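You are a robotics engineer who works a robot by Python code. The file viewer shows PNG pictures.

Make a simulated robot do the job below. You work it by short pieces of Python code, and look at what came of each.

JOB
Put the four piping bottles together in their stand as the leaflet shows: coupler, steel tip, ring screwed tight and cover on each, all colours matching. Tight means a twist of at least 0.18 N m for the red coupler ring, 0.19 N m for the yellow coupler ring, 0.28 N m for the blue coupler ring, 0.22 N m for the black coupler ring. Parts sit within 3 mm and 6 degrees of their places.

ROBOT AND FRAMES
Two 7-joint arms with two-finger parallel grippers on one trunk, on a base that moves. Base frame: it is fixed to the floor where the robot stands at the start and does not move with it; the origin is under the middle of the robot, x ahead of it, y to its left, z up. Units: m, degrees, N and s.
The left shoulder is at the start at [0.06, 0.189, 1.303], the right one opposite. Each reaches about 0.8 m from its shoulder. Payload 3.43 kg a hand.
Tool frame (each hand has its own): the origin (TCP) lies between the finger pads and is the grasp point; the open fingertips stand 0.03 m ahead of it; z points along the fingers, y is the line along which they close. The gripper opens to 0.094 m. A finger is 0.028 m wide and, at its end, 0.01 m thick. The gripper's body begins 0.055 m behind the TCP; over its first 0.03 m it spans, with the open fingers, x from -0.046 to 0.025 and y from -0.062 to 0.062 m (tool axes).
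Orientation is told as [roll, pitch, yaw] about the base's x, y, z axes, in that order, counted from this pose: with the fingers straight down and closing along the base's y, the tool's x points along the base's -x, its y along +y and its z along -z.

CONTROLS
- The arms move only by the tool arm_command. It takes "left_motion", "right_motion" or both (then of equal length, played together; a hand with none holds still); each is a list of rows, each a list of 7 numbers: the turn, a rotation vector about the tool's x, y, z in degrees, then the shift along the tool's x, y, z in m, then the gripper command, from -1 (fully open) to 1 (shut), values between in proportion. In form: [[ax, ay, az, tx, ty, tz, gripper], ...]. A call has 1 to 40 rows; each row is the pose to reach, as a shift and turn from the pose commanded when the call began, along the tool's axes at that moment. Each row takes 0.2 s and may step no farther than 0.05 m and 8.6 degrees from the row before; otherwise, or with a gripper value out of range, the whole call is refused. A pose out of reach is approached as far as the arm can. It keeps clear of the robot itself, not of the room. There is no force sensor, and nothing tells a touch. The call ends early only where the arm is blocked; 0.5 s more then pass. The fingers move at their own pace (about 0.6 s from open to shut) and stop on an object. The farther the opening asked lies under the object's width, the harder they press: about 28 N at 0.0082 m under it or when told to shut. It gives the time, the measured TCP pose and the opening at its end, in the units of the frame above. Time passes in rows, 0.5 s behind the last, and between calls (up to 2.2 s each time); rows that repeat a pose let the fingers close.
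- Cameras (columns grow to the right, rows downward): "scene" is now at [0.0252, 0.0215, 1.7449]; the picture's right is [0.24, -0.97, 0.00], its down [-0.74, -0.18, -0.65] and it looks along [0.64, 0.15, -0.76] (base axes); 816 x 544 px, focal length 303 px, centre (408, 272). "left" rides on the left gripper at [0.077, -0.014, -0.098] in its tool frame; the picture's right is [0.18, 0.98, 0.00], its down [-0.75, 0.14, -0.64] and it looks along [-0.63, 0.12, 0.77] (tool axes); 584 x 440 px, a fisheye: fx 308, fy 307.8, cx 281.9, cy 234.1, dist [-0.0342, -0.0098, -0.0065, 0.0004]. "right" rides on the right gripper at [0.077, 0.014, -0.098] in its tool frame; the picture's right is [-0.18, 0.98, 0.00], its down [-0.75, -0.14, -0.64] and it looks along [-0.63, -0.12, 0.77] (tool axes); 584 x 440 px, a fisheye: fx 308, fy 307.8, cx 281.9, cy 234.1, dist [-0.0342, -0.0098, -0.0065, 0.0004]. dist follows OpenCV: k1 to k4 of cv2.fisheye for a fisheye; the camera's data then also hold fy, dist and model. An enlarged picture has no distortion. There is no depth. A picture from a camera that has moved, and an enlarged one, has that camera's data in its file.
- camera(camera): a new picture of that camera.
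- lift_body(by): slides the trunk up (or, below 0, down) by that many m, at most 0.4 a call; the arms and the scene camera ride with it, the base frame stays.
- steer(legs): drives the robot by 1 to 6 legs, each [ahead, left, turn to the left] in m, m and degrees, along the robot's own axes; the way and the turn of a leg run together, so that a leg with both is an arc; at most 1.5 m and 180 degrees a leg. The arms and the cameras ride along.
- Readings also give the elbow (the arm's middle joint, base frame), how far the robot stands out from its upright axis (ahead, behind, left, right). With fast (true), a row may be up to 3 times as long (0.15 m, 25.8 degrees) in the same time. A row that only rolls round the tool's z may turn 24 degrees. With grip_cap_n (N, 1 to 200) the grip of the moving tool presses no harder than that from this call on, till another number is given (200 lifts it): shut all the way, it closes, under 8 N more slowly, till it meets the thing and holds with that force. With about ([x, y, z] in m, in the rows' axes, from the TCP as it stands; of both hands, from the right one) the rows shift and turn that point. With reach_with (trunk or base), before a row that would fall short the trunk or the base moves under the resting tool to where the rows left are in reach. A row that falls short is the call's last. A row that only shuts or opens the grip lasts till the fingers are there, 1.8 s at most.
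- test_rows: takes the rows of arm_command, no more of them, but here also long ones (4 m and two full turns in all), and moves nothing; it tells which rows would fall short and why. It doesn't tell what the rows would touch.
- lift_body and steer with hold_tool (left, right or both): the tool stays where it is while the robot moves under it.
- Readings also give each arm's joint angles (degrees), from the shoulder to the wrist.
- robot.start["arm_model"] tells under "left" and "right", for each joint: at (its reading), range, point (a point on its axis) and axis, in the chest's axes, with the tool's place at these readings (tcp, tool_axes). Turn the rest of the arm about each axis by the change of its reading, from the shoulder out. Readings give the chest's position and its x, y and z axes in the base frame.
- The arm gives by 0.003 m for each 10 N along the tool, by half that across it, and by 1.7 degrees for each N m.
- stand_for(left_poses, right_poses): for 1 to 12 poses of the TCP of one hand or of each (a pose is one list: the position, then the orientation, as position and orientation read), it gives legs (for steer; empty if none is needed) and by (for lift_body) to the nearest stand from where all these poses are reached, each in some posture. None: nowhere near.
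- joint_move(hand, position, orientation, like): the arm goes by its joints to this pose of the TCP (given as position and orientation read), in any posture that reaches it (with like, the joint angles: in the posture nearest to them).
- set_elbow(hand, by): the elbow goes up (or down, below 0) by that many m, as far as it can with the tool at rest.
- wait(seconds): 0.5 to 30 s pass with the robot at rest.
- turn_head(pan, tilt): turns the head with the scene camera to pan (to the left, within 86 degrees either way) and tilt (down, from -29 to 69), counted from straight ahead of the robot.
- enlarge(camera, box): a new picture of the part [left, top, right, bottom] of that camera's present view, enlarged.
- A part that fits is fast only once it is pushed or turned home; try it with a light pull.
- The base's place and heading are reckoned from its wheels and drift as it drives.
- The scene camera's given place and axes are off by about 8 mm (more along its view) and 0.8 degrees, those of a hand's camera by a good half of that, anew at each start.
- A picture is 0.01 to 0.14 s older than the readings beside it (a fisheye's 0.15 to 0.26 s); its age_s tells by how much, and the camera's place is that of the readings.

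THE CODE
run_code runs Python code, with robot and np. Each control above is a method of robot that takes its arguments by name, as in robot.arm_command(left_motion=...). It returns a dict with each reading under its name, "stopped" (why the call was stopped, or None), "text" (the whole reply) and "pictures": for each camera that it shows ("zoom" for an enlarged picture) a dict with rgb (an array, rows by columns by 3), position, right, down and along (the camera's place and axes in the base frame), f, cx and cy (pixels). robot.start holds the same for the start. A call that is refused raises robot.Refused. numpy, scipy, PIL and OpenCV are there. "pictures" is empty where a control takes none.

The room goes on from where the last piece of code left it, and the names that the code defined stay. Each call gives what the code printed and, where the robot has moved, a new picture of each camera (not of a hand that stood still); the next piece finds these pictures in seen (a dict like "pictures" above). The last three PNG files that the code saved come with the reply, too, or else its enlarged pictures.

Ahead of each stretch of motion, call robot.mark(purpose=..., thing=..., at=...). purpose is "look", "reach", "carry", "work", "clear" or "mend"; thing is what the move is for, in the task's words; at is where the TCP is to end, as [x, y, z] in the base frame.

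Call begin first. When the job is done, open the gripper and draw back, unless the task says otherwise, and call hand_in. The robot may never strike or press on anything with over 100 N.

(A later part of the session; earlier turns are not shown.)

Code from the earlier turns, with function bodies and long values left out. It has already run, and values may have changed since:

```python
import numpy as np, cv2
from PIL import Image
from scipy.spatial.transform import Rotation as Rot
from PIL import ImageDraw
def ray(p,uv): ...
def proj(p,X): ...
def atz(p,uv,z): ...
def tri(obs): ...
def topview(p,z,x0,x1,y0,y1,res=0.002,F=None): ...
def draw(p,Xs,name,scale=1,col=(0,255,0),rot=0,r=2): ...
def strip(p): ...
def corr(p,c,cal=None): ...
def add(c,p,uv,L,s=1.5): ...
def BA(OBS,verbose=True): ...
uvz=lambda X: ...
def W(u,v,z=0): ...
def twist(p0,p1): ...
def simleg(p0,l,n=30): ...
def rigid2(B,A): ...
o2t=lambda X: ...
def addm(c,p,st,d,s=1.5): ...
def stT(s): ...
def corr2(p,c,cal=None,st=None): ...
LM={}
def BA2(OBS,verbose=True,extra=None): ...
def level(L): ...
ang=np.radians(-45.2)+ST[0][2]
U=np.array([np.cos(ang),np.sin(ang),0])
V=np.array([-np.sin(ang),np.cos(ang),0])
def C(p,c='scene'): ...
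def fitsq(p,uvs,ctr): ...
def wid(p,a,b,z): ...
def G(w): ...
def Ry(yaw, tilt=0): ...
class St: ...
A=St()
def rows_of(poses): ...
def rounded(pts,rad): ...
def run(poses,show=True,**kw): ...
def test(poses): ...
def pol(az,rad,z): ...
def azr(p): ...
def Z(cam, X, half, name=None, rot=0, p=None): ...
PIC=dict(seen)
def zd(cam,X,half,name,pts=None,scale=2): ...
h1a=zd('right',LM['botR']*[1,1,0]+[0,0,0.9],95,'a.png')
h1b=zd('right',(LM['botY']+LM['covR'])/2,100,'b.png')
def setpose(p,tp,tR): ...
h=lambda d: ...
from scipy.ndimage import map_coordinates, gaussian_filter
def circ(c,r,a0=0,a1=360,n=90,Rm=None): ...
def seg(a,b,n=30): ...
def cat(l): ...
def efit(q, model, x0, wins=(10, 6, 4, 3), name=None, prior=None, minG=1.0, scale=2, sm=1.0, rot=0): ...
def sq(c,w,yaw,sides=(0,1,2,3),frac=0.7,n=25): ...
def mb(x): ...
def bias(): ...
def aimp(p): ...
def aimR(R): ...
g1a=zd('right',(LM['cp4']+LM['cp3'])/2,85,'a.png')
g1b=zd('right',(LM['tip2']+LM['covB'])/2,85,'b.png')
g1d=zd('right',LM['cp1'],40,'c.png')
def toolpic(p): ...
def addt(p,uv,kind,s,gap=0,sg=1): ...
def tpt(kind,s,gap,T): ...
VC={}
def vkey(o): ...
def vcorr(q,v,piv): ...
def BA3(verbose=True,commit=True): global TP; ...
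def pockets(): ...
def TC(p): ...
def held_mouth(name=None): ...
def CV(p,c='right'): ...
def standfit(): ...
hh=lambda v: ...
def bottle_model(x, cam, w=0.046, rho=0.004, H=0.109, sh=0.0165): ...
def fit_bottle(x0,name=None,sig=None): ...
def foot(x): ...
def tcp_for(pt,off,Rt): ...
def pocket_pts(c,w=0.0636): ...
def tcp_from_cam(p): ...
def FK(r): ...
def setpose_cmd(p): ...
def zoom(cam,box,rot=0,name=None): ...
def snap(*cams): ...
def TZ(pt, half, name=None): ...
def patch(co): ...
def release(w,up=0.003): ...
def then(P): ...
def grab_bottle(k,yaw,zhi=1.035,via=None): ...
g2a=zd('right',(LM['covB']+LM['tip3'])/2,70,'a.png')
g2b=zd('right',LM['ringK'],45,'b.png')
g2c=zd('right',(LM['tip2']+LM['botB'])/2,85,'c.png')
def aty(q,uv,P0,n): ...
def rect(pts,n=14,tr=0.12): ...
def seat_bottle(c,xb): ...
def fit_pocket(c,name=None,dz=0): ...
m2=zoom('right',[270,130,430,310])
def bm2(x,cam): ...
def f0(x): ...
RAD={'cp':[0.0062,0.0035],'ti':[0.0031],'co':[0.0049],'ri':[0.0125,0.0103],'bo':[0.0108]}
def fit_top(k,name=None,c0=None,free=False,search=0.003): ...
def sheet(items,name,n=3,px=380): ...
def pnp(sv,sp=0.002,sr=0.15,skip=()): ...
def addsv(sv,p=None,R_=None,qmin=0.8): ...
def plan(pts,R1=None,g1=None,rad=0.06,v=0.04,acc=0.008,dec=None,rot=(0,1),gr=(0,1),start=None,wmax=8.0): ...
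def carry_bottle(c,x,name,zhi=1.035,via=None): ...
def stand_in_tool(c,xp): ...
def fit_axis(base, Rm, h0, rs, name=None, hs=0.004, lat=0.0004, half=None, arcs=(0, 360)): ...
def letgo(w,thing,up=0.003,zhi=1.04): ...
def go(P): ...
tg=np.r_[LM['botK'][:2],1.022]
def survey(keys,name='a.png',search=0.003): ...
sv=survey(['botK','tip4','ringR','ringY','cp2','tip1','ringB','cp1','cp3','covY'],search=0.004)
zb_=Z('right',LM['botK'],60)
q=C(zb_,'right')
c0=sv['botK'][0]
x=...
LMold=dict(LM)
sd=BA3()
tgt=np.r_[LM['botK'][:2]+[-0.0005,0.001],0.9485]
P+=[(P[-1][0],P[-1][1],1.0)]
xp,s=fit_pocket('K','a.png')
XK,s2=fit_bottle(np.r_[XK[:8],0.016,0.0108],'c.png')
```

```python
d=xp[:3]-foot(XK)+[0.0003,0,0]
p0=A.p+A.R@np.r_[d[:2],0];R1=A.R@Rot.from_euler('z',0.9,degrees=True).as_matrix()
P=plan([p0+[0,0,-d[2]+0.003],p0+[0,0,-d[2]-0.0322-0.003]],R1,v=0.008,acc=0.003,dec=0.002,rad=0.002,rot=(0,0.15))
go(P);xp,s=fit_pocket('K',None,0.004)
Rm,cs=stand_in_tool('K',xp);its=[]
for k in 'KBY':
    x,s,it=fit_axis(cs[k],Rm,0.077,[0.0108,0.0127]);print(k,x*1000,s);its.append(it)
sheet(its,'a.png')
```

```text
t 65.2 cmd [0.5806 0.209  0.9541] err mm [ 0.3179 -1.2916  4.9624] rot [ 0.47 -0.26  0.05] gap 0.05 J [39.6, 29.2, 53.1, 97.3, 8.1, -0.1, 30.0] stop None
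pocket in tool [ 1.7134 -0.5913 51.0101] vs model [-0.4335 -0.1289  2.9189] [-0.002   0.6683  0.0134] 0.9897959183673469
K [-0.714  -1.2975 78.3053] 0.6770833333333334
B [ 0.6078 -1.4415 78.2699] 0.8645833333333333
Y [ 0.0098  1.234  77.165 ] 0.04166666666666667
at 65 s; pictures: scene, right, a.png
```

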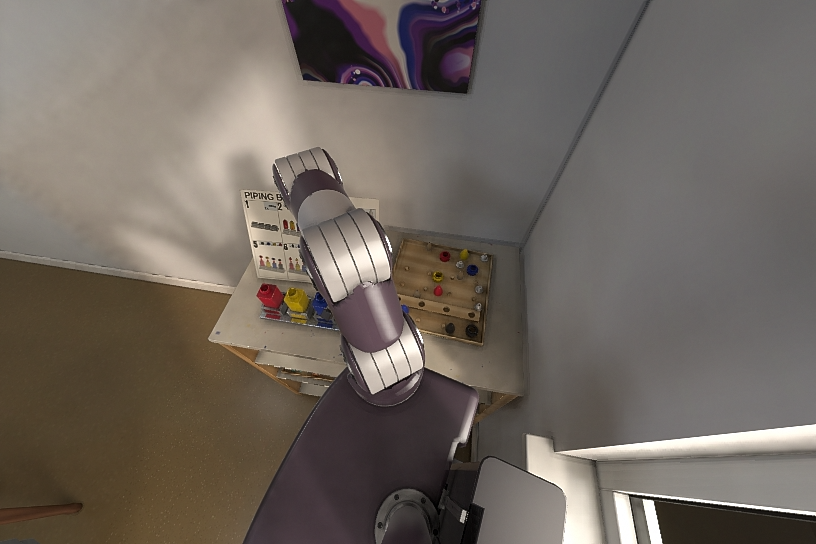

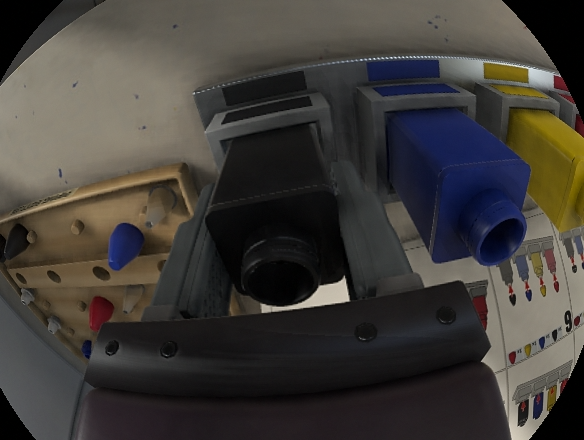

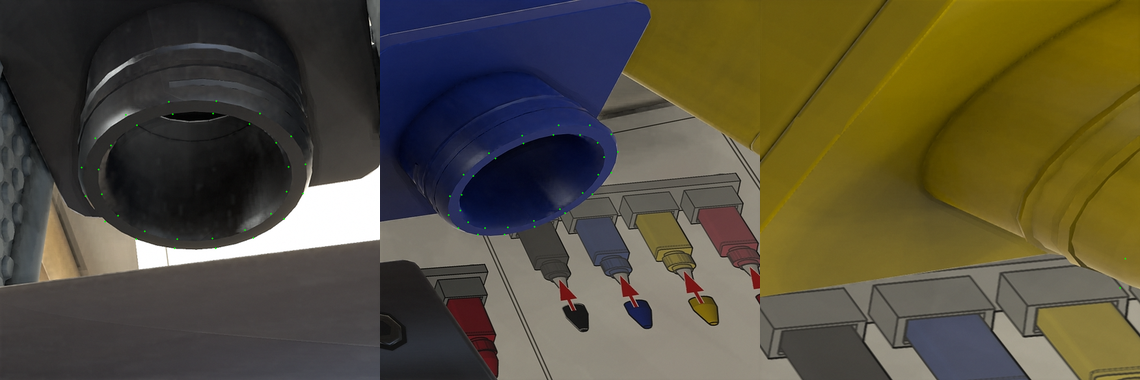

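```python
def sil(q,c,uv):
    o,d=ray(q,uv);t=((c[:2]-o[:2])@d[:2])/(d[:2]@d[:2]);P=o+t*d;return round(np.linalg.norm(P[:2]-c[:2])*1000,2),round((P[2]-c[2])*1000,2)
def nearz(q,c,uv,r_):
    o,d=ray(q,uv);a=d[:2]@d[:2];b=(o[:2]-c[:2])@d[:2];cc=(o[:2]-c[:2])@(o[:2]-c[:2])-r_*r_;t=(-b-np.sqrt(max(0,b*b-a*cc)))/a;return round((o[2]+t*d[2]-c[2])*1000,2)
setpose(g1d,A.log[1][0].copy(),g1d['tR']);q=CV(g1d);c=atz(q,hh((713,544)),LM['cp1'][2])
for n,uv in dict(topL=(632,520),topR=(790,578),flL=(624,375),flR=(958,465),cylL=(641,450),cylL2=(685,380),cylR=(890,455),cylR2=(853,527),plugR=(955,375)).items(): print(n,sil(q,c,hh(uv)))
print('flange top',nearz(q,c,hh((790,312)),0.0133),'flange bottom',nearz(q,c,hh((800,296)),0.0133),'cyl base',nearz(q,c,hh((790,355)),0.0085),'plug bottom',[nearz(q,c,hh((850,264)),r_) for r_ in(0.009,0.0095,0.010,0.0105)])
setpose(g2b,g2b['tp'],g2b['tR']);q=CV(g2b);c=atz(q,hh((655,522)),LM['ringK'][2])
for n,uv in dict(colL=(487,462),colR=(828,578),bodyL=(436,378),bodyR=(918,575),ribL=(490,280),ribR=(975,478)).items(): print(n,sil(q,c,hh(uv)))
print('collar base',nearz(q,c,hh((700,358)),0.0125),'body top',nearz(q,c,hh((730,308)),0.0182),'bottom',nearz(q,c,hh((790,175)),0.0182))
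z=zoom('right',[85,195,175,275],0,'a.png');zc=z
z=zoom('right',[135,175,190,235],0,'b.png');zt3=z
```

```text
topL (np.float64(5.91), np.float64(0.92))
topR (np.float64(6.19), np.float64(0.3))
flL (np.float64(12.36), np.float64(-10.92))
flR (np.float64(13.15), np.float64(-16.01))
cylL (np.float64(8.2), np.float64(-5.26))
cylL2 (np.float64(8.41), np.float64(-13.14))
cylR (np.float64(8.05), np.float64(-14.51))
cylR2 (np.float64(8.37), np.float64(-6.4))
plugR (np.float64(9.36), np.float64(-25.02))
flange top -13.8 flange bottom -15.71 cyl base -13.52 plug bottom [np.float64(-24.29), np.float64(-23.84), np.float64(-23.39), np.float64(-22.95)]
colL (np.float64(12.06), np.float64(1.48))
colR (np.float64(12.85), np.float64(-0.71))
bodyL (np.float64(18.01), np.float64(-3.11))
bodyR (np.float64(18.78), np.float64(-3.59))
ribL (np.float64(18.69), np.float64(-13.88))
ribR (np.float64(19.78), np.float64(-15.08))
collar base -5.62 body top -5.9 bottom -21.43
at 65 s; pictures: a.png, b.png
```

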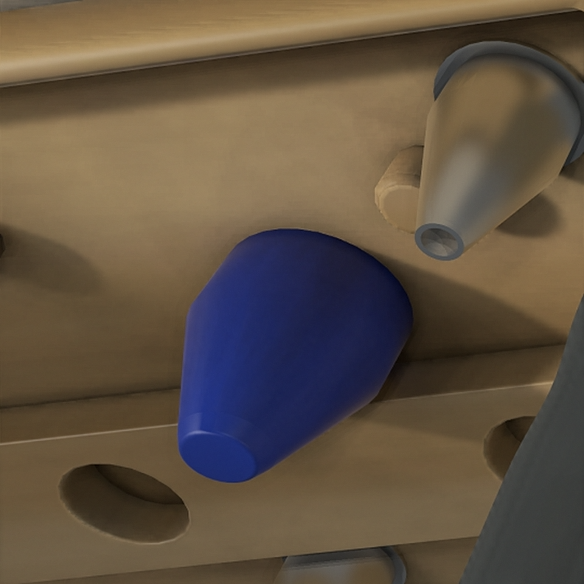

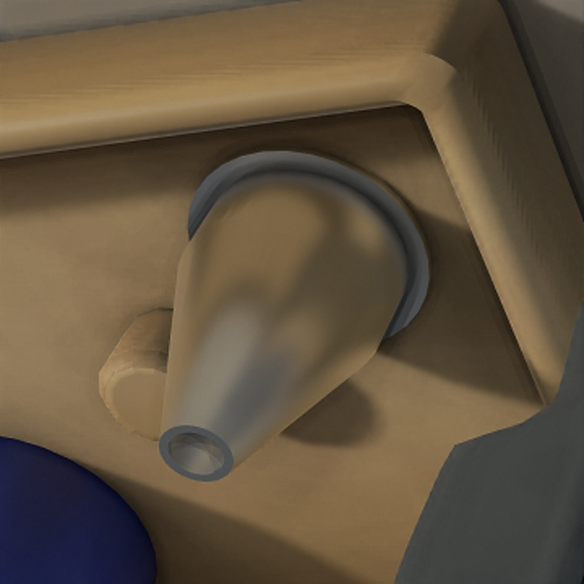

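```python
for z in(zc,zt3): setpose(z,A.p+[0,0,0.003],A.mR)
q=C(zt3,'right');c=atz(q,(197,453),LM['tip3'][2])
for n,uv in dict(topL=(160,450),topR=(232,466),coneL=(170,345),kneeL=(178,262),kneeR=(378,352),coneR=(300,413),cylL=(195,225),cylR=(400,300),flL=(188,215),flR=(428,285)).items(): print('tip',n,sil(q,c,uv))
print('fl top',nearz(q,c,(330,158),0.0115),'cyl base',nearz(q,c,(325,178),0.0094))
q=C(zc,'right');c=atz(q,(217,456),LM['covB'][2])
for n,uv in dict(topL=(178,448),topR=(256,472),L1=(180,410),coneL=(184,360),kneeL=(189,310),kneeR=(373,398),coneR=(310,438),cylL=(230,250),cylR=(408,335)).items(): print('cov',n,sil(q,c,uv))
print('bottom',nearz(q,c,(335,236),0.0153))
# top view of the tray from the scene camera
zt_=zoom('scene',[390,232,500,350])
q=C(zt_)
F=lambda P:P[:,0:1]*V-P[:,1:2]*U+P[:,2:3]*[0,0,1]
T=topview(q,0.872,0.54,0.94,-0.68,-0.28,0.0004,F);I=Image.fromarray(T);d=ImageDraw.Draw(I)
for k in LM:
    if k[:2] in('cp','ti','co','ri'):
        u_,v_,_=uvz(LM[k]);x_=(u_-0.28)/.0004;y_=(0.94-v_)/.0004;d.ellipse([x_-3,y_-3,x_+3,y_+3],outline=(0,255,0));d.text((x_+5,y_+5),k,fill=(0,255,0));print(k,uvz(LM[k]),np.round(azr(LM[k]),3))
I.save('a.png');print(np.degrees(ang))
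```

```text
tip topL (np.float64(2.74), np.float64(1.69))
tip topR (np.float64(3.05), np.float64(-0.34))
tip coneL (np.float64(6.48), np.float64(-10.97))
tip kneeL (np.float64(9.66), np.float64(-21.6))
tip kneeR (np.float64(9.9), np.float64(-23.05))
tip coneR (np.float64(6.08), np.float64(-10.45))
tip cylL (np.float64(10.16), np.float64(-27.62))
tip cylR (np.float64(9.62), np.float64(-32.04))
tip flL (np.float64(11.16), np.float64(-28.32))
tip flR (np.float64(11.43), np.float64(-36.08))
fl top -33.42 cyl base -32.89
cov topL (np.float64(4.97), np.float64(1.47))
cov topR (np.float64(5.69), np.float64(-0.0))
cov L1 (np.float64(7.6), np.float64(-4.64))
cov coneL (np.float64(11.04), np.float64(-13.04))
cov kneeL (np.float64(14.53), np.float64(-21.82))
cov kneeR (np.float64(15.07), np.float64(-21.35))
cov coneR (np.float64(9.82), np.float64(-9.45))
cov cylL (np.float64(14.9), np.float64(-36.64))
cov cylR (np.float64(15.16), np.float64(-37.02))
bottom -36.36
covB [0.3651 0.6251 0.8999] [45.104  0.269]
covK [0.5154 0.588  0.9005] [11.372  0.264]
covR [0.4646 0.7116 0.9004] [28.105  0.363]
covY [0.5402 0.8725 0.9001] [23.92   0.538]
cp1 [0.6112 0.8698 0.8867] [16.863  0.56 ]
cp2 [0.5283 0.8272 0.8867] [23.74   0.491]
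cp3 [0.5983 0.7393 0.8867] [11.542  0.437]
cp4 [0.598  0.6735 0.8868] [6.779 0.381]
ringB [0.5721 0.8131 0.8851] [18.38   0.492]
ringK [0.5812 0.5888 0.8851] [0.498 0.303]
ringR [0.4728 0.8551 0.8853] [30.693  0.506]
ringY [0.4574 0.7661 0.885 ] [30.699  0.415]
tip1 [0.5331 0.7835 0.8966] [21.559  0.451]
tip2 [0.3975 0.6876 0.8968] [38.631  0.331]
tip3 [0.3144 0.5965 0.897 ] [57.287  0.25 ]
tip4 [0.4128 0.8892 0.8967] [37.697  0.533]
-49.48470155056515
at 65 s; pictures: a.png
```

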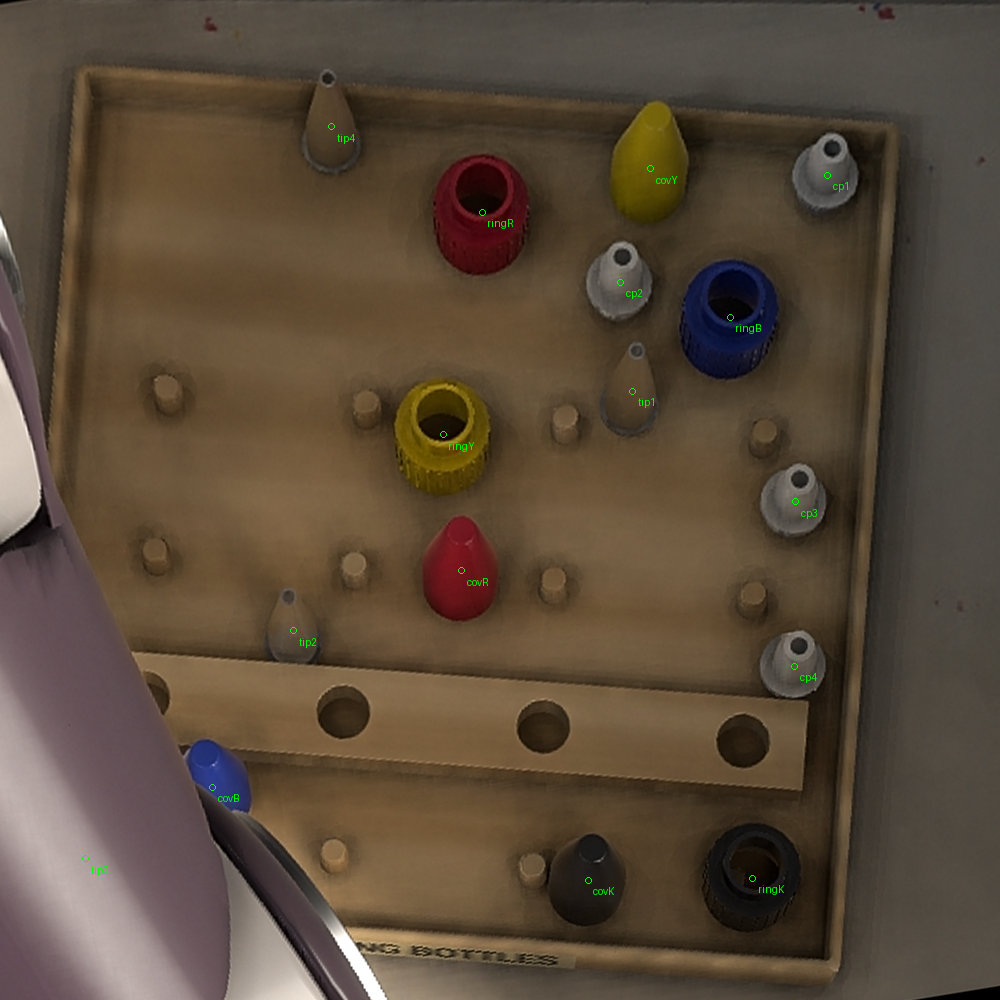

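```python
setpose(h1b,A.log[0][0].copy(),h1b['tR']);setpose(g1b,A.log[1][0].copy(),g1b['tR']);setpose(g1a,A.log[1][0].copy(),g1a['tR']);setpose(h1a,A.log[0][0].copy(),h1a['tR'])
for n,ob in dict(peg=[(h1b,(316,1057)),(g1b,(147,791)),(g2c,(378,131))],barNL=[(h1b,(556,933)),(g1b,(485,657)),(g2a,(391,975))],barFL=[(h1b,(461,1010)),(g1b,(343,743)),(g2a,(403,1095))],rimNL=[(h1b,(817,783)),(g2a,(468,545))],
   pegT3=[(h1b,(629,792)),(g2a,(248,892))],peg4=[(h1a,(376,403)),(g1a,(923,795))]).items():
    X,e=tri([(CV(p),hh(uv)) for p,uv in ob]);print(n,X,uvz(X),e)
q=CV(g2b);print('rim NR',[uvz(atz(q,hh((50,345)),z_)) for z_ in(0.878,0.882)])
q=CV(g1d);print('rim FR',[uvz(atz(q,hh((410,440)),z_)) for z_ in(0.878,0.882)])
# finger profile in the tool frame
q=TC(m2);print([ (atz(q,hh(uv),0.03)*1000).round(1) for uv in[(538,248),(583,235),(660,235)]])
def atx(q,uv,x):
    o,d=ray(q,uv);return o+d*(x-o[0])/d[0]
for n,uv in dict(tipin=(538,248),padback=(583,235),tipout=(665,238),stepin=(755,403),stepout=(843,406),out2=(965,612),out3=(1146,890),rail=(583,435)).items(): print(n,(atx(q,hh(uv),0.0135)*1000).round(1))
```

```text
peg [0.77   0.2091 0.869 ] [0.3412 0.7212 0.869 ] [0.3, 0.3, 0.1]
barNL [0.6929 0.1818 0.8725] [0.3119 0.6448 0.8725] [0.4, 0.1, 0.3]
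barFL [0.7215 0.2026 0.8728] [0.3147 0.6801 0.8728] [0.3, 0.2, 0.1]
rimNL [0.6267 0.1539 0.874 ] [0.2901 0.5764 0.874 ] [1.0, 1.0]
pegT3 [0.6774 0.1394 0.8707] [0.3341 0.6055 0.8707] [0.8, 0.8]
peg4 [0.9133 0.0146 0.8692] [0.5823 0.7038 0.8692] [0.1, 0.1]
rim NR [array([0.6082, 0.5518, 0.878 ]), array([0.6031, 0.5514, 0.882 ])]
rim FR [array([0.6367, 0.8806, 0.878 ]), array([0.6352, 0.8751, 0.882 ])]
[array([13.2, 34.6, 30. ]), array([13.6, 38.1, 30. ]), array([12.5, 43.8, 30. ])]
tipin [13.5 34.5 29.4]
padback [13.5 38.1 30.2]
tipout [13.5 43.6 27.4]
stepin [13.5 43.5  3.1]
stepout [13.5 48.4  1.1]
out2 [ 13.5  48.  -20.4]
out3 [ 13.5  48.3 -41. ]
rail [13.5 32.5  2.7]
at 65 s; pictures: none, as the robot has not moved
```

```python
SHAPE={'cp':dict(circ=[(0.0061,0,180),(0.0034,0,180),(0.0129,0.0136,120)],sil=[(0.0061,0,0.00825,0.006)],H=0.023),
 'ti':dict(circ=[(0.0032,0,180),(0.0114,0.0328,95)],sil=[(0.0032,0,0.0098,0.0223)],H=0.0332),
 'ri':dict(circ=[(0.01245,0,180),(0.01025,0,180),(0.0183,0.0057,100),(0.0183,0.0214,45)],sil=[],H=0.0214),
 'co':dict(circ=[(0.0052,0,180),(0.015,0.0365,70)],sil=[(0.0056,0,0.015,0.0215),(0.015,0.0215,0.015,0.0365)],H=0.0365),
 'mo':dict(circ=[(0.0108,0,180),(0.0127,0,180)],sil=[],H=0.0)}
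def rev_model(sh,x,cam,Rb=np.eye(3),arc=None,usesil=True):
    # tool frame (z down). x: top centre, two tilts. Rb: nominal axes
    Rm=Rot.from_rotvec([x[3],x[4],0]).as_matrix()@Rb;o=np.array(x[:3]);c=Rm.T@(cam-o);a0=np.degrees(np.arctan2(c[1],c[0]));l=[]
    for i,(r_,dz,a) in enumerate(sh['circ']):
        if arc is not None and arc[i] is not None:
            if arc[i]==0: continue
            lo,hi=arc[i] if hasattr(arc[i],'__len__') else (-arc[i],arc[i])
        else: lo,hi=-a,a
        l.append(circ([0,0,dz],r_,a0+lo,a0+hi,n=max(14,int((hi-lo)/360*60*max(1,r_/0.008)))))
    if usesil:
        D=np.hypot(c[0],c[1])
        for r1,z1,r2,z2 in sh['sil']:
            k=(r2-r1)/(z2-z1);cs=(r1+k*(c[2]-z1))/D
            if abs(cs)<0.97:
                for s in(1,-1):
                    a=np.radians(a0)+s*np.arccos(cs);d=np.array([np.cos(a),np.sin(a),0]);p1=d*r1+[0,0,z1];p2=d*r2+[0,0,z2]
                    l.append(seg(p1+(p2-p1)*.15,p1+(p2-p1)*.9,16))
    P,T=cat(l);return P@Rm.T+o,T@Rm.T
def fit_rev(kind,c0,sig=(.002,.002,.001,.003,.003),Rb=None,arc=None,usesil=True,search=0.003,half=None,extra=None):
    sh=SHAPE[kind];Rb=np.eye(3) if Rb is None else Rb;c0=np.array(c0,float)
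    q0=TC(PIC['right']);cen=c0+Rb@[0,0,sh['H']/2];d=np.linalg.norm(cen-q0['position'])
    z=TZ(cen,half or max(32,308*(max(c_[0] for c_ in sh['circ'])+sh['H']*0.2+0.006)/d));q=TC(z)
    m=lambda x:rev_model(sh,x,q['position'],Rb,arc,usesil) if extra is None else cat([rev_model(sh,x,q['position'],Rb,arc,usesil),extra(x)])
    im=gaussian_filter(q['rgb'].astype(float),(2,2,0));gx=np.gradient(im,axis=1);gy=np.gradient(im,axis=0)
    P0,T=m(np.r_[c0,0,0])
    def score(dd):
        P=P0+dd;u=proj(q,P);t=proj(q,P+T*1e-4)-u;t/=np.linalg.norm(t,axis=1)[:,None]
        i=np.clip(np.round(u[:,1]).astype(int),0,583);j=np.clip(np.round(u[:,0]).astype(int),0,583)
        return np.sqrt(np.linalg.norm(-t[:,1:2]*gx[i,j]+t[:,0:1]*gy[i,j],axis=1)).mean()
    g=np.arange(-search,search+1e-9,0.00025)
    db=max((np.array([a,b,0]) for a in g for b in g),key=score);x0=np.r_[c0,0,0]
    x,s=efit(q,m,np.r_[c0+db,0,0],wins=(6,4,3,2),prior=lambda x:(x-x0)/np.array(sig)*2.5,minG=0.6)
    return x,s,(q,m(x)[0][::2])
def intool(X): return A.R.T@(np.array(X)-A.p)
def Rnom():  # world vertical (down) frame seen from the tool
    dn=A.R.T@[0,0,-1.];ax=np.cross([0,0,1],dn);n=np.linalg.norm(ax)
    return Rot.from_rotvec(ax/n*np.arcsin(n) if n>1e-9 else [0,0,0]).as_matrix()
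NAME={'R':'red','Y':'yellow','B':'blue','K':'black'}
def hover_part(k,yaw,w,thing,zup,tilt=0,via=None,clear=0.012):
    R1=Ry(yaw,tilt);tg=LM[k]+[0,0,clear]-R1@[0,0,0.03]
    robot.mark(purpose='reach',thing=thing,at=[float(x) for x in tg-[0,0,clear+0.013]])
    a=np.r_[A.p[:2],zup];b=tg+[0,0,0.055]
    dv=(b-a)[:2];mid=np.r_[a[:2]+dv*0.55,zup]
    go(plan([a]+(via or[mid])+[b,tg],R1,G(w),rad=[0.02]+[0.08]*len(via or[0])+[0.035],rot=(0.17,0.88),gr=(0.25,0.7)))
letgo(0.068,'black bottle')
hover_part('cp4',-53.5,0.030,'coupler for the red bottle',1.04)
x,s,it=fit_rev('cp',intool(LM['cp4']));print(x*1000,s,intool(LM['cp4'])*1000);sheet([it],'a.png',px=584)
```

```text
t 71.8 cmd [ 0.9005 -0.0171  0.9288] err mm [ 0.3244  0.4585 -1.0317] rot [0.44 0.08 0.1 ] gap 0.0301 J [110.6, 59.7, 20.2, 89.9, 2.8, 10.1, 57.1] stop None
[ 0.2786 -1.2011 38.5329 -0.2543  8.9339] 0.7916666666666666 [ 0. -0. 42.]
at 72 s; pictures: scene, right, a.png
```

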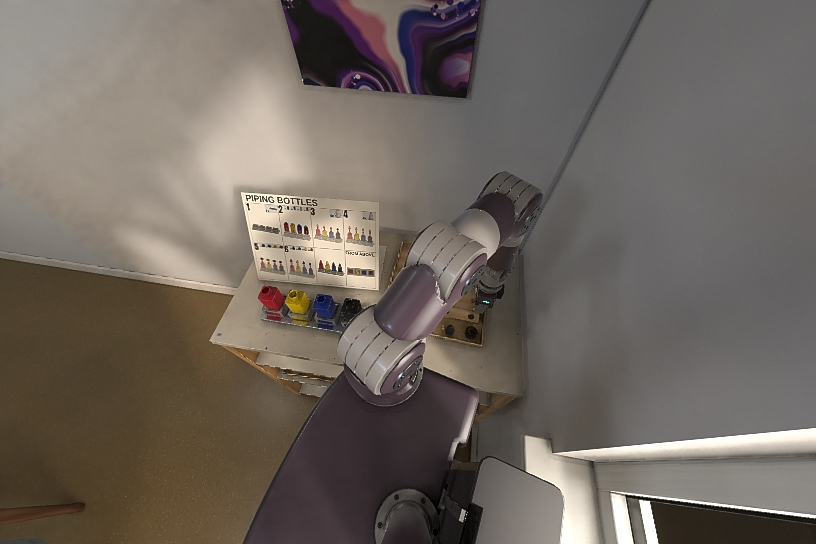

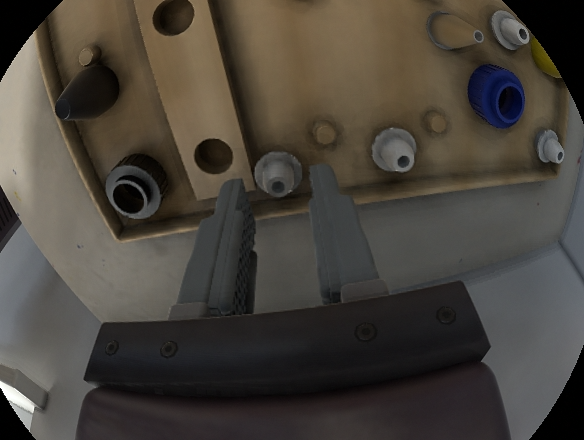

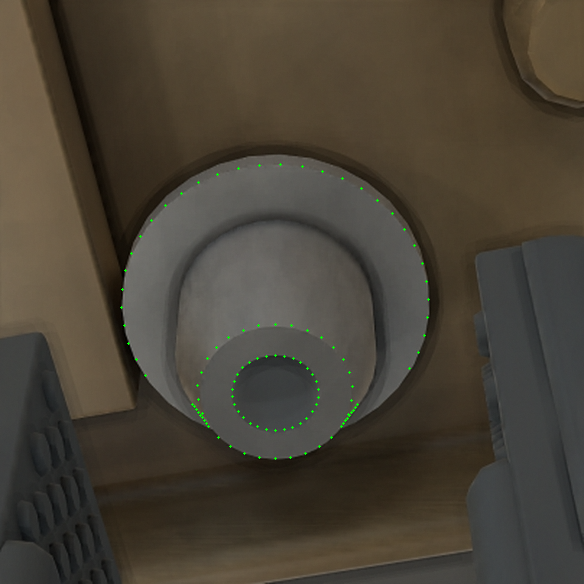

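```python
sv=survey(['cp4','cp3','cp1','cp2','tip1','ringK','ringB','covK'],search=0.004)
addsv({k:v for k,v in sv.items()})
sd=BA3()
k_=('right',)+tuple(np.round(PIC['right']['position'],5));v=VC[k_];print(v[:3]*1000,np.degrees(v[3:]))
Rtrue=Rot.from_rotvec(v[3:]).as_matrix()@A.mR;ptrue=A.p+v[:3];print('true R vs cmd',Rot.from_matrix(Rtrue@A.R.T).as_rotvec(degrees=True))
c=Rtrue.T@(LM['cp4']-ptrue);print('cp4 in tool',c*1000,LM['cp4'])
z=TZ(c+[0,0,0.01],40);q=TC(z)
def mm(x):
    sh=dict(circ=[(x[2],0,180),(x[3],0,180),(x[4],x[5],120),(x[4],x[6],60)],sil=[])
    return rev_model(sh,[x[0],x[1],c[2],0,0],q['position'])
x,s=efit(q,mm,[c[0],c[1],0.00625,0.0035,0.0132,0.0136,0.0156],wins=(4,3,2),name='b.png');print(x*1000,s)
```

```text
cp4 [-0.27 -2.08] scale 1.007 q 0.74
cp3 [ 0.78 -1.35] scale 1.006 q 0.5
cp1 [2.84 0.11] scale 1.001 q 0.93
cp2 [1.46 0.86] scale 1.013 q 0.97
tip1 [0.9  0.38] scale 1.024 q 1.0
ringK [-1.61 -2.64] scale 1.022 q 0.97
ringB [ 1.54 -0.31] scale 1.022 q 0.97
covK [-2.48 -1.89] scale 1.006 q 0.92
scene [ 3.2438 -1.3709 -8.7066] [ 0.7818 -0.081   0.3851] sd [1.9043 1.727  1.4633] [0.1046 0.1134 0.0913]
left [3.1649 1.3904 4.2879] [ 0.2762 -0.1995  0.0246] sd [1.2688 1.2619 1.4565] [0.2471 0.2136 0.187 ]
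right [ 0.6069 -2.2128  1.7718] [0.7314 0.0246 0.479 ] sd [0.1843 0.471  0.693 ] [0.0673 0.0545 0.0473]
rms 0.4907741716036318 tool [ 23.624  -63.1049  21.6429  39.4503  13.4407   0.785   30.1104] tool rms 0.4225959921470672 view rms 0.7745860743037198 4.258167232719243
[ 0.3784  0.2822 -2.1291] [-0.0179 -0.0392  0.0327]
true R vs cmd [0.4225 0.0385 0.1321]
cp4 in tool [-0.1139 -1.0548 39.1704] [ 0.9    -0.0172  0.8875]
Traceback (most recent call last):
  File "code63", line 12, in <module>
    x,s=efit(q,mm,[c[0],c[1],0.00625,0.0035,0.0132,0.0136,0.0156],wins=(4,3,2),name='b.png');print(x*1000,s)
        ~~~~^^^^^^^^^^^^^^^^^^^^^^^^^^^^^^^^^^^^^^^^^^^^^^^^^^^^^^^^^^^^^^^^^^^^^^^^^^^^^^^^
  File "code27", line 27, in efit
    sol=least_squares(f,x,loss='cauchy',f_scale=max(0.7,w/5),x_scale=1e-3);x=sol.x
  File "code27", line 25, in f
    r=((proj(q,model(x)[0])-E)*n).sum(1)[ok]
        ~~~~~~~~~~~~~~~~~~~^~
ValueError: operands could not be broadcast together with shapes (217,2) (219,2)
at 72 s; pictures: a.png
```

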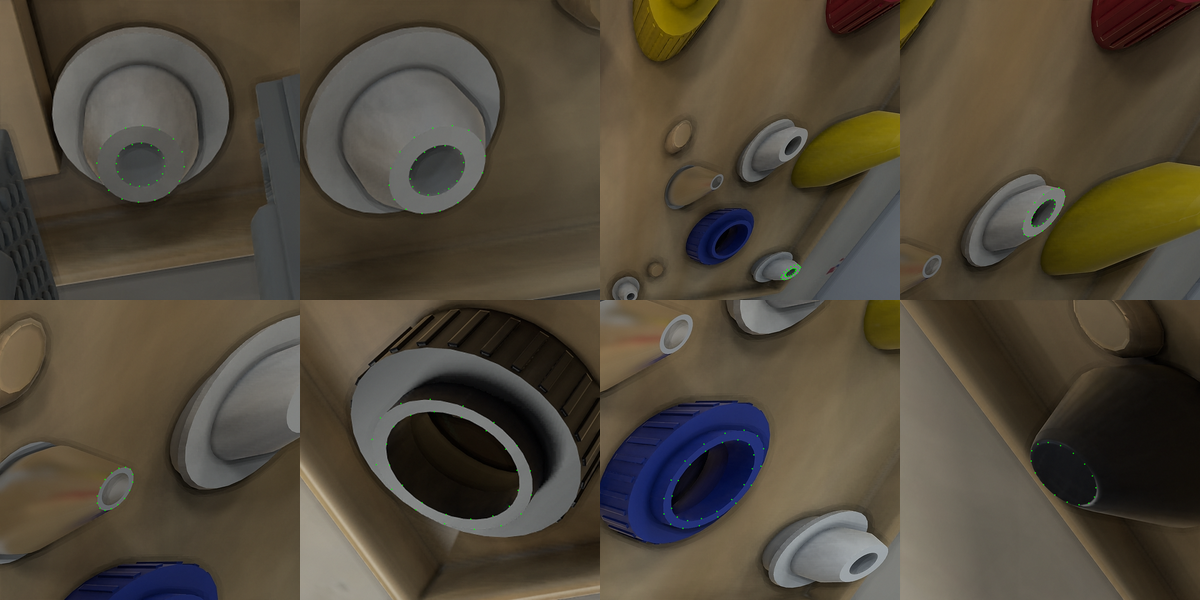

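```python
def patch2(co):
    return co.replace(co_consts=tuple(patch2(c_) if hasattr(c_,'co_consts') else 0.0011 if (isinstance(c_,float) and c_==0.0005) else c_ for c_ in co.co_consts))
BA3.__code__=patch2(BA3.__code__);LMold=dict(LM)
sd=BA3();PK,SY=standfit();print(PK)
for k,v in VC.items():
    if k[0]=='right':print(np.array(k[1:]),v[:3]*1000,np.degrees(v[3:]))
print({k:((LM[k]-LMold[k])*1000).round(1) for k in('cp4','cp1','tip3','ringR','yNL')})
v=VC[k_];Rtrue=Rot.from_rotvec(v[3:]).as_matrix()@A.mR;ptrue=A.p+v[:3]
c=Rtrue.T@(LM['cp4']-ptrue);print('cp4 in tool',c*1000,LM['cp4'])
z=TZ(c+[0,0,0.01],40);q=TC(z);a0=np.degrees(np.arctan2(q['position'][1],q['position'][0]))
def mm(x):
    return cat([circ([x[0],x[1],c[2]],x[2],n=50),circ([x[0],x[1],c[2]],x[3],n=40),circ([x[0],x[1],c[2]+x[5]],x[4],a0-120,a0+120,60),circ([x[0],x[1],c[2]+x[6]],x[4],a0-50,a0+50,30)])
x,s=efit(q,mm,[c[0],c[1],0.0062,0.0034,0.013,0.0136,0.0156],wins=(3,2,2),name='b.png');print(x*1000,s)
```

```text
scene [ 3.5959 -1.2288 -8.2771] [ 0.7903 -0.1085  0.3848] sd [1.9748 1.7508 1.7395] [0.1066 0.1189 0.0991]
left [3.0854 1.3625 4.2084] [ 0.2526 -0.1487  0.0372] sd [1.2736 1.2727 1.4861] [0.2553 0.2203 0.1915]
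right [ 0.4986 -2.2835  1.8995] [0.7225 0.0499 0.4793] sd [0.21   0.4781 0.8828] [0.071  0.0687 0.059 ]
rms 0.47766547369673645 tool [ 23.8961 -63.1423  21.5236  39.2342  13.4583   0.7323  30.1318] tool rms 0.4121802677390377 view rms 0.47594259687721907 2.020714193088835
stand [ 0.497   0.3046 -0.8699  0.0848  0.0635] res 0.33714545136126484 0.9063572220265094
{'R': array([0.4149, 0.4018, 0.9064]), 'Y': array([0.4696, 0.337 , 0.9064]), 'B': array([0.5244, 0.2721, 0.9064]), 'K': array([0.5791, 0.2073, 0.9064])}
[0.2661 0.0454 1.2998] [0.2383 0.2672 0.0545] [ 0.019  -0.0067 -0.0056]
[ 0.2727 -0.0078  1.2986] [-0.0025  0.5046  0.1226] [ 0.0222 -0.0165  0.029 ]
[0.3449 0.3637 1.1029] [-1.0222  0.3917 -0.2397] [-0.017  -0.0263  0.0163]
[ 0.8688 -0.0134  1.1376] [-1.3434  0.5868 -0.8648] [-0.0642  0.0235 -0.0591]
[ 0.8723 -0.0127  1.0457] [-0.249   0.3634  0.1958] [-0.0037 -0.0092  0.0122]
[0.6667 0.0459 1.0465] [0.8218 0.1374 0.8487] [-0.0007 -0.0026  0.0715]
[0.733  0.1661 1.1158] [ 0.9325 -0.1778 -0.0844] [ 0.0661 -0.0129 -0.1664]
[0.7337 0.1667 1.0464] [-0.0254 -0.037  -0.1145] [ 0.005  -0.004  -0.0027]
[0.7472 0.2082 1.09  ] [-0.3394 -0.0849 -0.0144] [-0.0042 -0.0153  0.0384]
[0.8186 0.2086 1.1198] [ 0.3205 -1.4832  1.4462] [-0.0774  0.0258 -0.0155]
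[0.8659 0.0524 1.0274] [ 0.4615  0.4868 -2.2228] [-0.0059 -0.0185  0.0336]
{'cp4': array([-0.1,  0.3,  0. ]), 'cp1': array([-0.3,  0.1,  0. ]), 'tip3': array([ 0.1,  0.1, -0. ]), 'ringR': array([-0., -0., -0.]), 'yNL': array([-0.1,  0.2, -0.2])}
cp4 in tool [ 0.0091 -1.1132 39.0738] [ 0.9    -0.0169  0.8875]
[-0.0637 -1.2397  6.0256  3.4848 13.0241 13.9232 15.884 ] 0.9333333333333332
at 72 s; pictures: b.png
```

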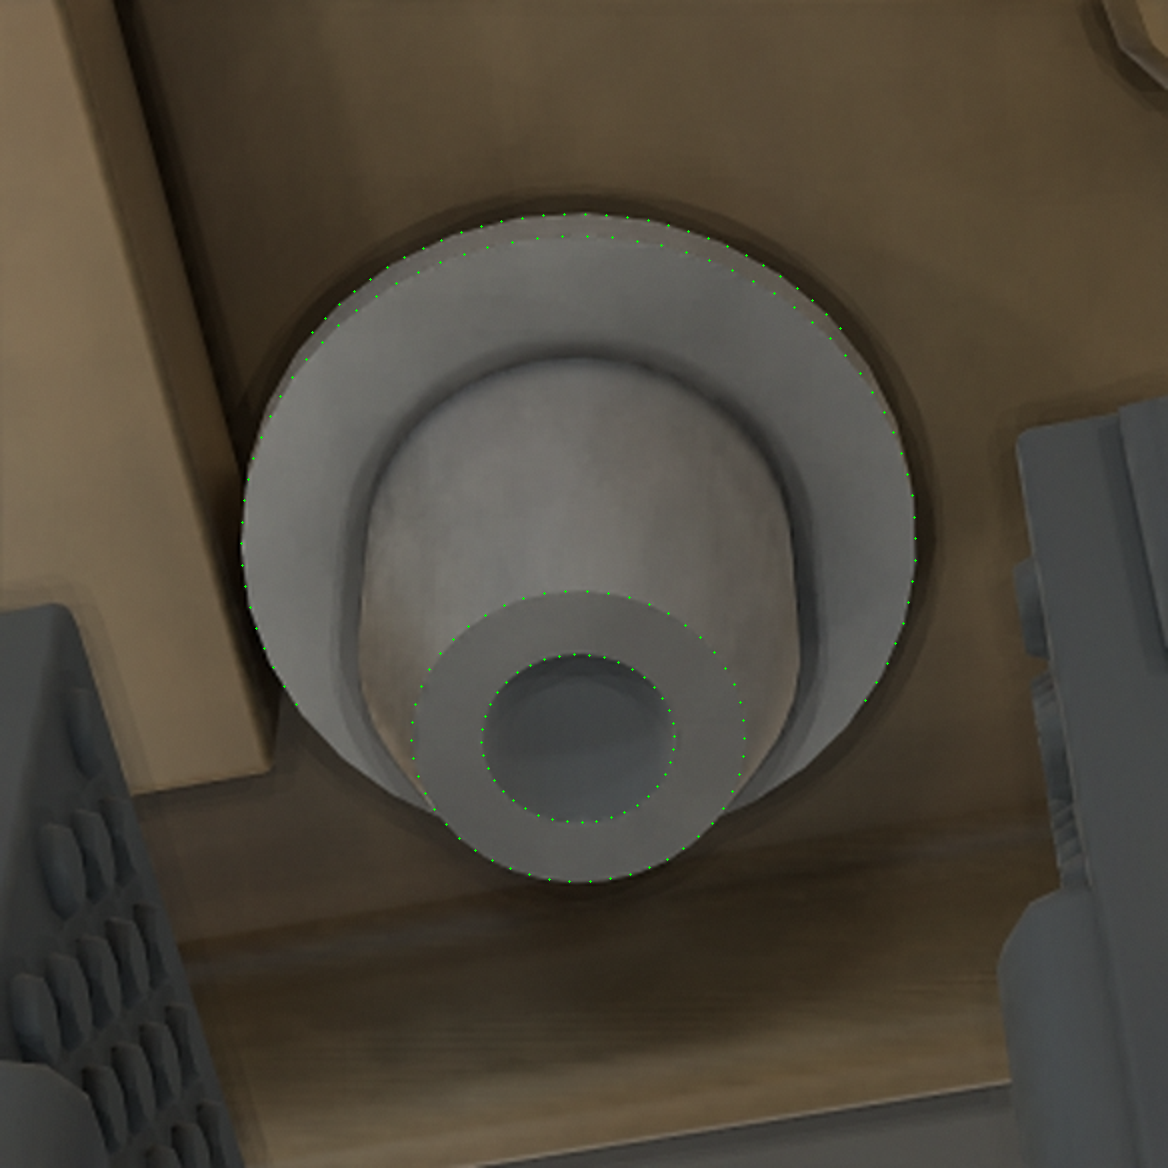

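```python
SHAPE['cp']=dict(circ=[(0.006,0,180),(0.0035,0,180),(0.013,0.014,120),(0.013,0.016,50)],sil=[],H=0.023)
RAD['cp']=[0.006,0.0035]
A.p=ptrue.copy();A.R=Rot.from_rotvec([0.3,0,0.15],degrees=True).as_matrix()@A.R
def forget(k):
    pass
def take(x,ztool,yaw,tilt=0,cap=None):
    top=A.p+A.R@x[:3];R1=Ry(yaw,tilt);tg=top-R1@[0,0,ztool]
    P=plan([np.r_[tg[:2],A.p[2]-0.005],tg],R1,v=0.008,acc=0.004,dec=0.003,rad=0.003,rot=(0,0.4));P+=[(P[-1][0],P[-1][1],1.0)]
    t=test(P)
    if 'every row' not in t: print(t);raise RuntimeError('reach')
    run(P,**({'grip_cap_n':cap} if cap else {}));snap()
x,s,it=fit_rev('cp',[0,-0.0012,0.039],search=0.001);print(x*1000,s)
take(x,0.0172,-53.5)
ARC_CP=[None,None,(-42,25),(-42,25)]
xh,s,it=fit_rev('cp',[0,0,0.0172],sig=(.002,.002,.0005,.02,.02),arc=ARC_CP,search=0.002);print(xh*1000,s);sheet([it],'a.png',px=584)
```

```text
[-0.0258 -1.2509 39.0605  2.2514 -2.5298] 0.9292452830188679
t 73.7 cmd [ 0.8999 -0.0171  0.9047] err mm [ 0.2513 -1.2655  0.955 ] rot [-0.02 -0.14  0.3 ] gap 0.0144 J [110.6, 63.2, 20.4, 87.4, 0.4, 8.8, 59.4] stop stopped in row 6 (right hand): the arm was blocked; the commanded pose is now the measured one
clock: 73.7
left_position: [-0.1366, 0.0906, 1.1111]
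left_orientation: [0.0, 0.2, 117.1]
left_finger_gap: 0.0941
left_joint angles: [17.8, 39.2, 19.1, 80.5, 0.0, 41.3, -17.8]
left_elbow: [0.0048, -0.0539, 1.4948]
right_position: [0.9002, -0.0184, 0.9057]
right_orientation: [0.1, -0.1, -53.2]
right_finger_gap: 0.0144
right_joint angles: [110.6, 63.2, 20.4, 87.4, 0.4, 8.8, 59.4]
right_elbow: [0.8217, -0.0279, 1.3739]
right joints allow a turn about the tool's z of: [110.0, -230.0]
trunk travel left (down, up): [-0.892, 0.098]
robot x, y, heading: [0.3796, -0.2016, 117.0]
stands out: [0.548, 0.256, 0.39, 0.597]
chest position: [0.382, -0.2014, 1.3184]
chest axes: [[-0.4558, 0.8901, -0.0004], [-0.8901, -0.4558, 0.0009], [0.0007, 0.0008, 1.0]]
head pan, tilt: [-66.9, 58.0]
stopped in row 6 (right hand): the arm was blocked; the commanded pose is now the measured one
Traceback (most recent call last):
  File "code65", line 14, in <module>
    take(x,0.0172,-53.5)
    ~~~~^^^^^^^^^^^^^^^^
  File "code65", line 12, in take
    run(P,**({'grip_cap_n':cap} if cap else {}));snap()
    ~~~^^^^^^^^^^^^^^^^^^^^^^^^^^^^^^^^^^^^^^^^^
  File "code21", line 41, in run
    print(r['text']);raise RuntimeError('stopped')
                     ^^^^^^^^^^^^^^^^^^^^^^^^^^^^^
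RuntimeError: stopped
at 74 s; pictures: scene, right, 229_zoom.png
```

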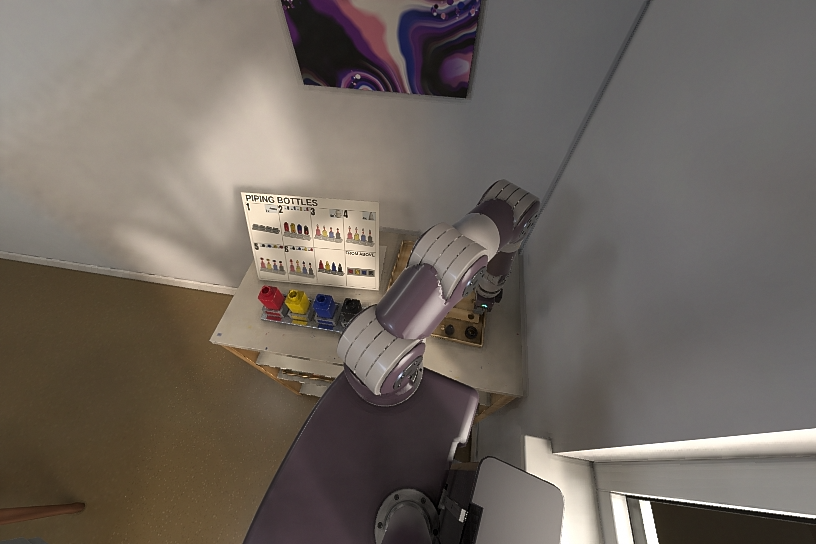

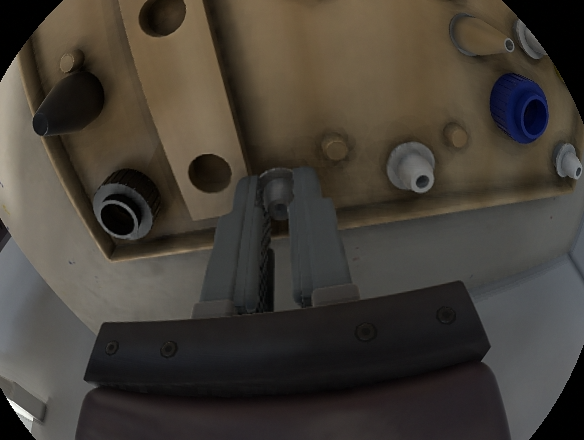

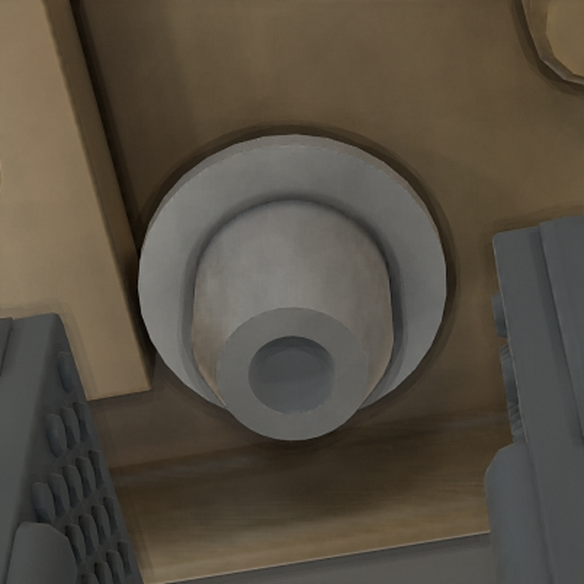

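```python
snap()
ARC_CP=[None,None,(-42,25),(-42,25)]
xh,s,it=fit_rev('cp',[0,0,0.0172],sig=(.002,.002,.001,.02,.02),arc=ARC_CP,search=0.002);print(xh*1000,s);sheet([it],'a.png',px=584)
z=TZ([0,0,0.025],60);Image.fromarray(z['rgb']).resize((1168,1168),Image.BICUBIC).save('b.png')
sv=survey(['cp3','cp1','tip1','ringK','ringB','covK'],'c.png',search=0.003);dx=pnp(sv)
```

```text
[ 0.198  -0.1162 18.2399 -8.8943 13.4881] 0.891025641025641
cp3 [-0.09  0.63] scale 0.99 q 0.97
tip1 [-0.38 -0.22] scale 0.986 q 1.0
ringK [1.49 1.24] scale 0.994 q 0.96
ringB [-0.98  0.01] scale 0.989 q 0.99
covK [2.01 0.8 ] scale 0.972 q 0.88
pnp [-0.9639 -0.3038  1.3036] [ 0.0325 -0.0285 -0.1468] 0.978634678305902
at 74 s; pictures: a.png, b.png, c.png
```

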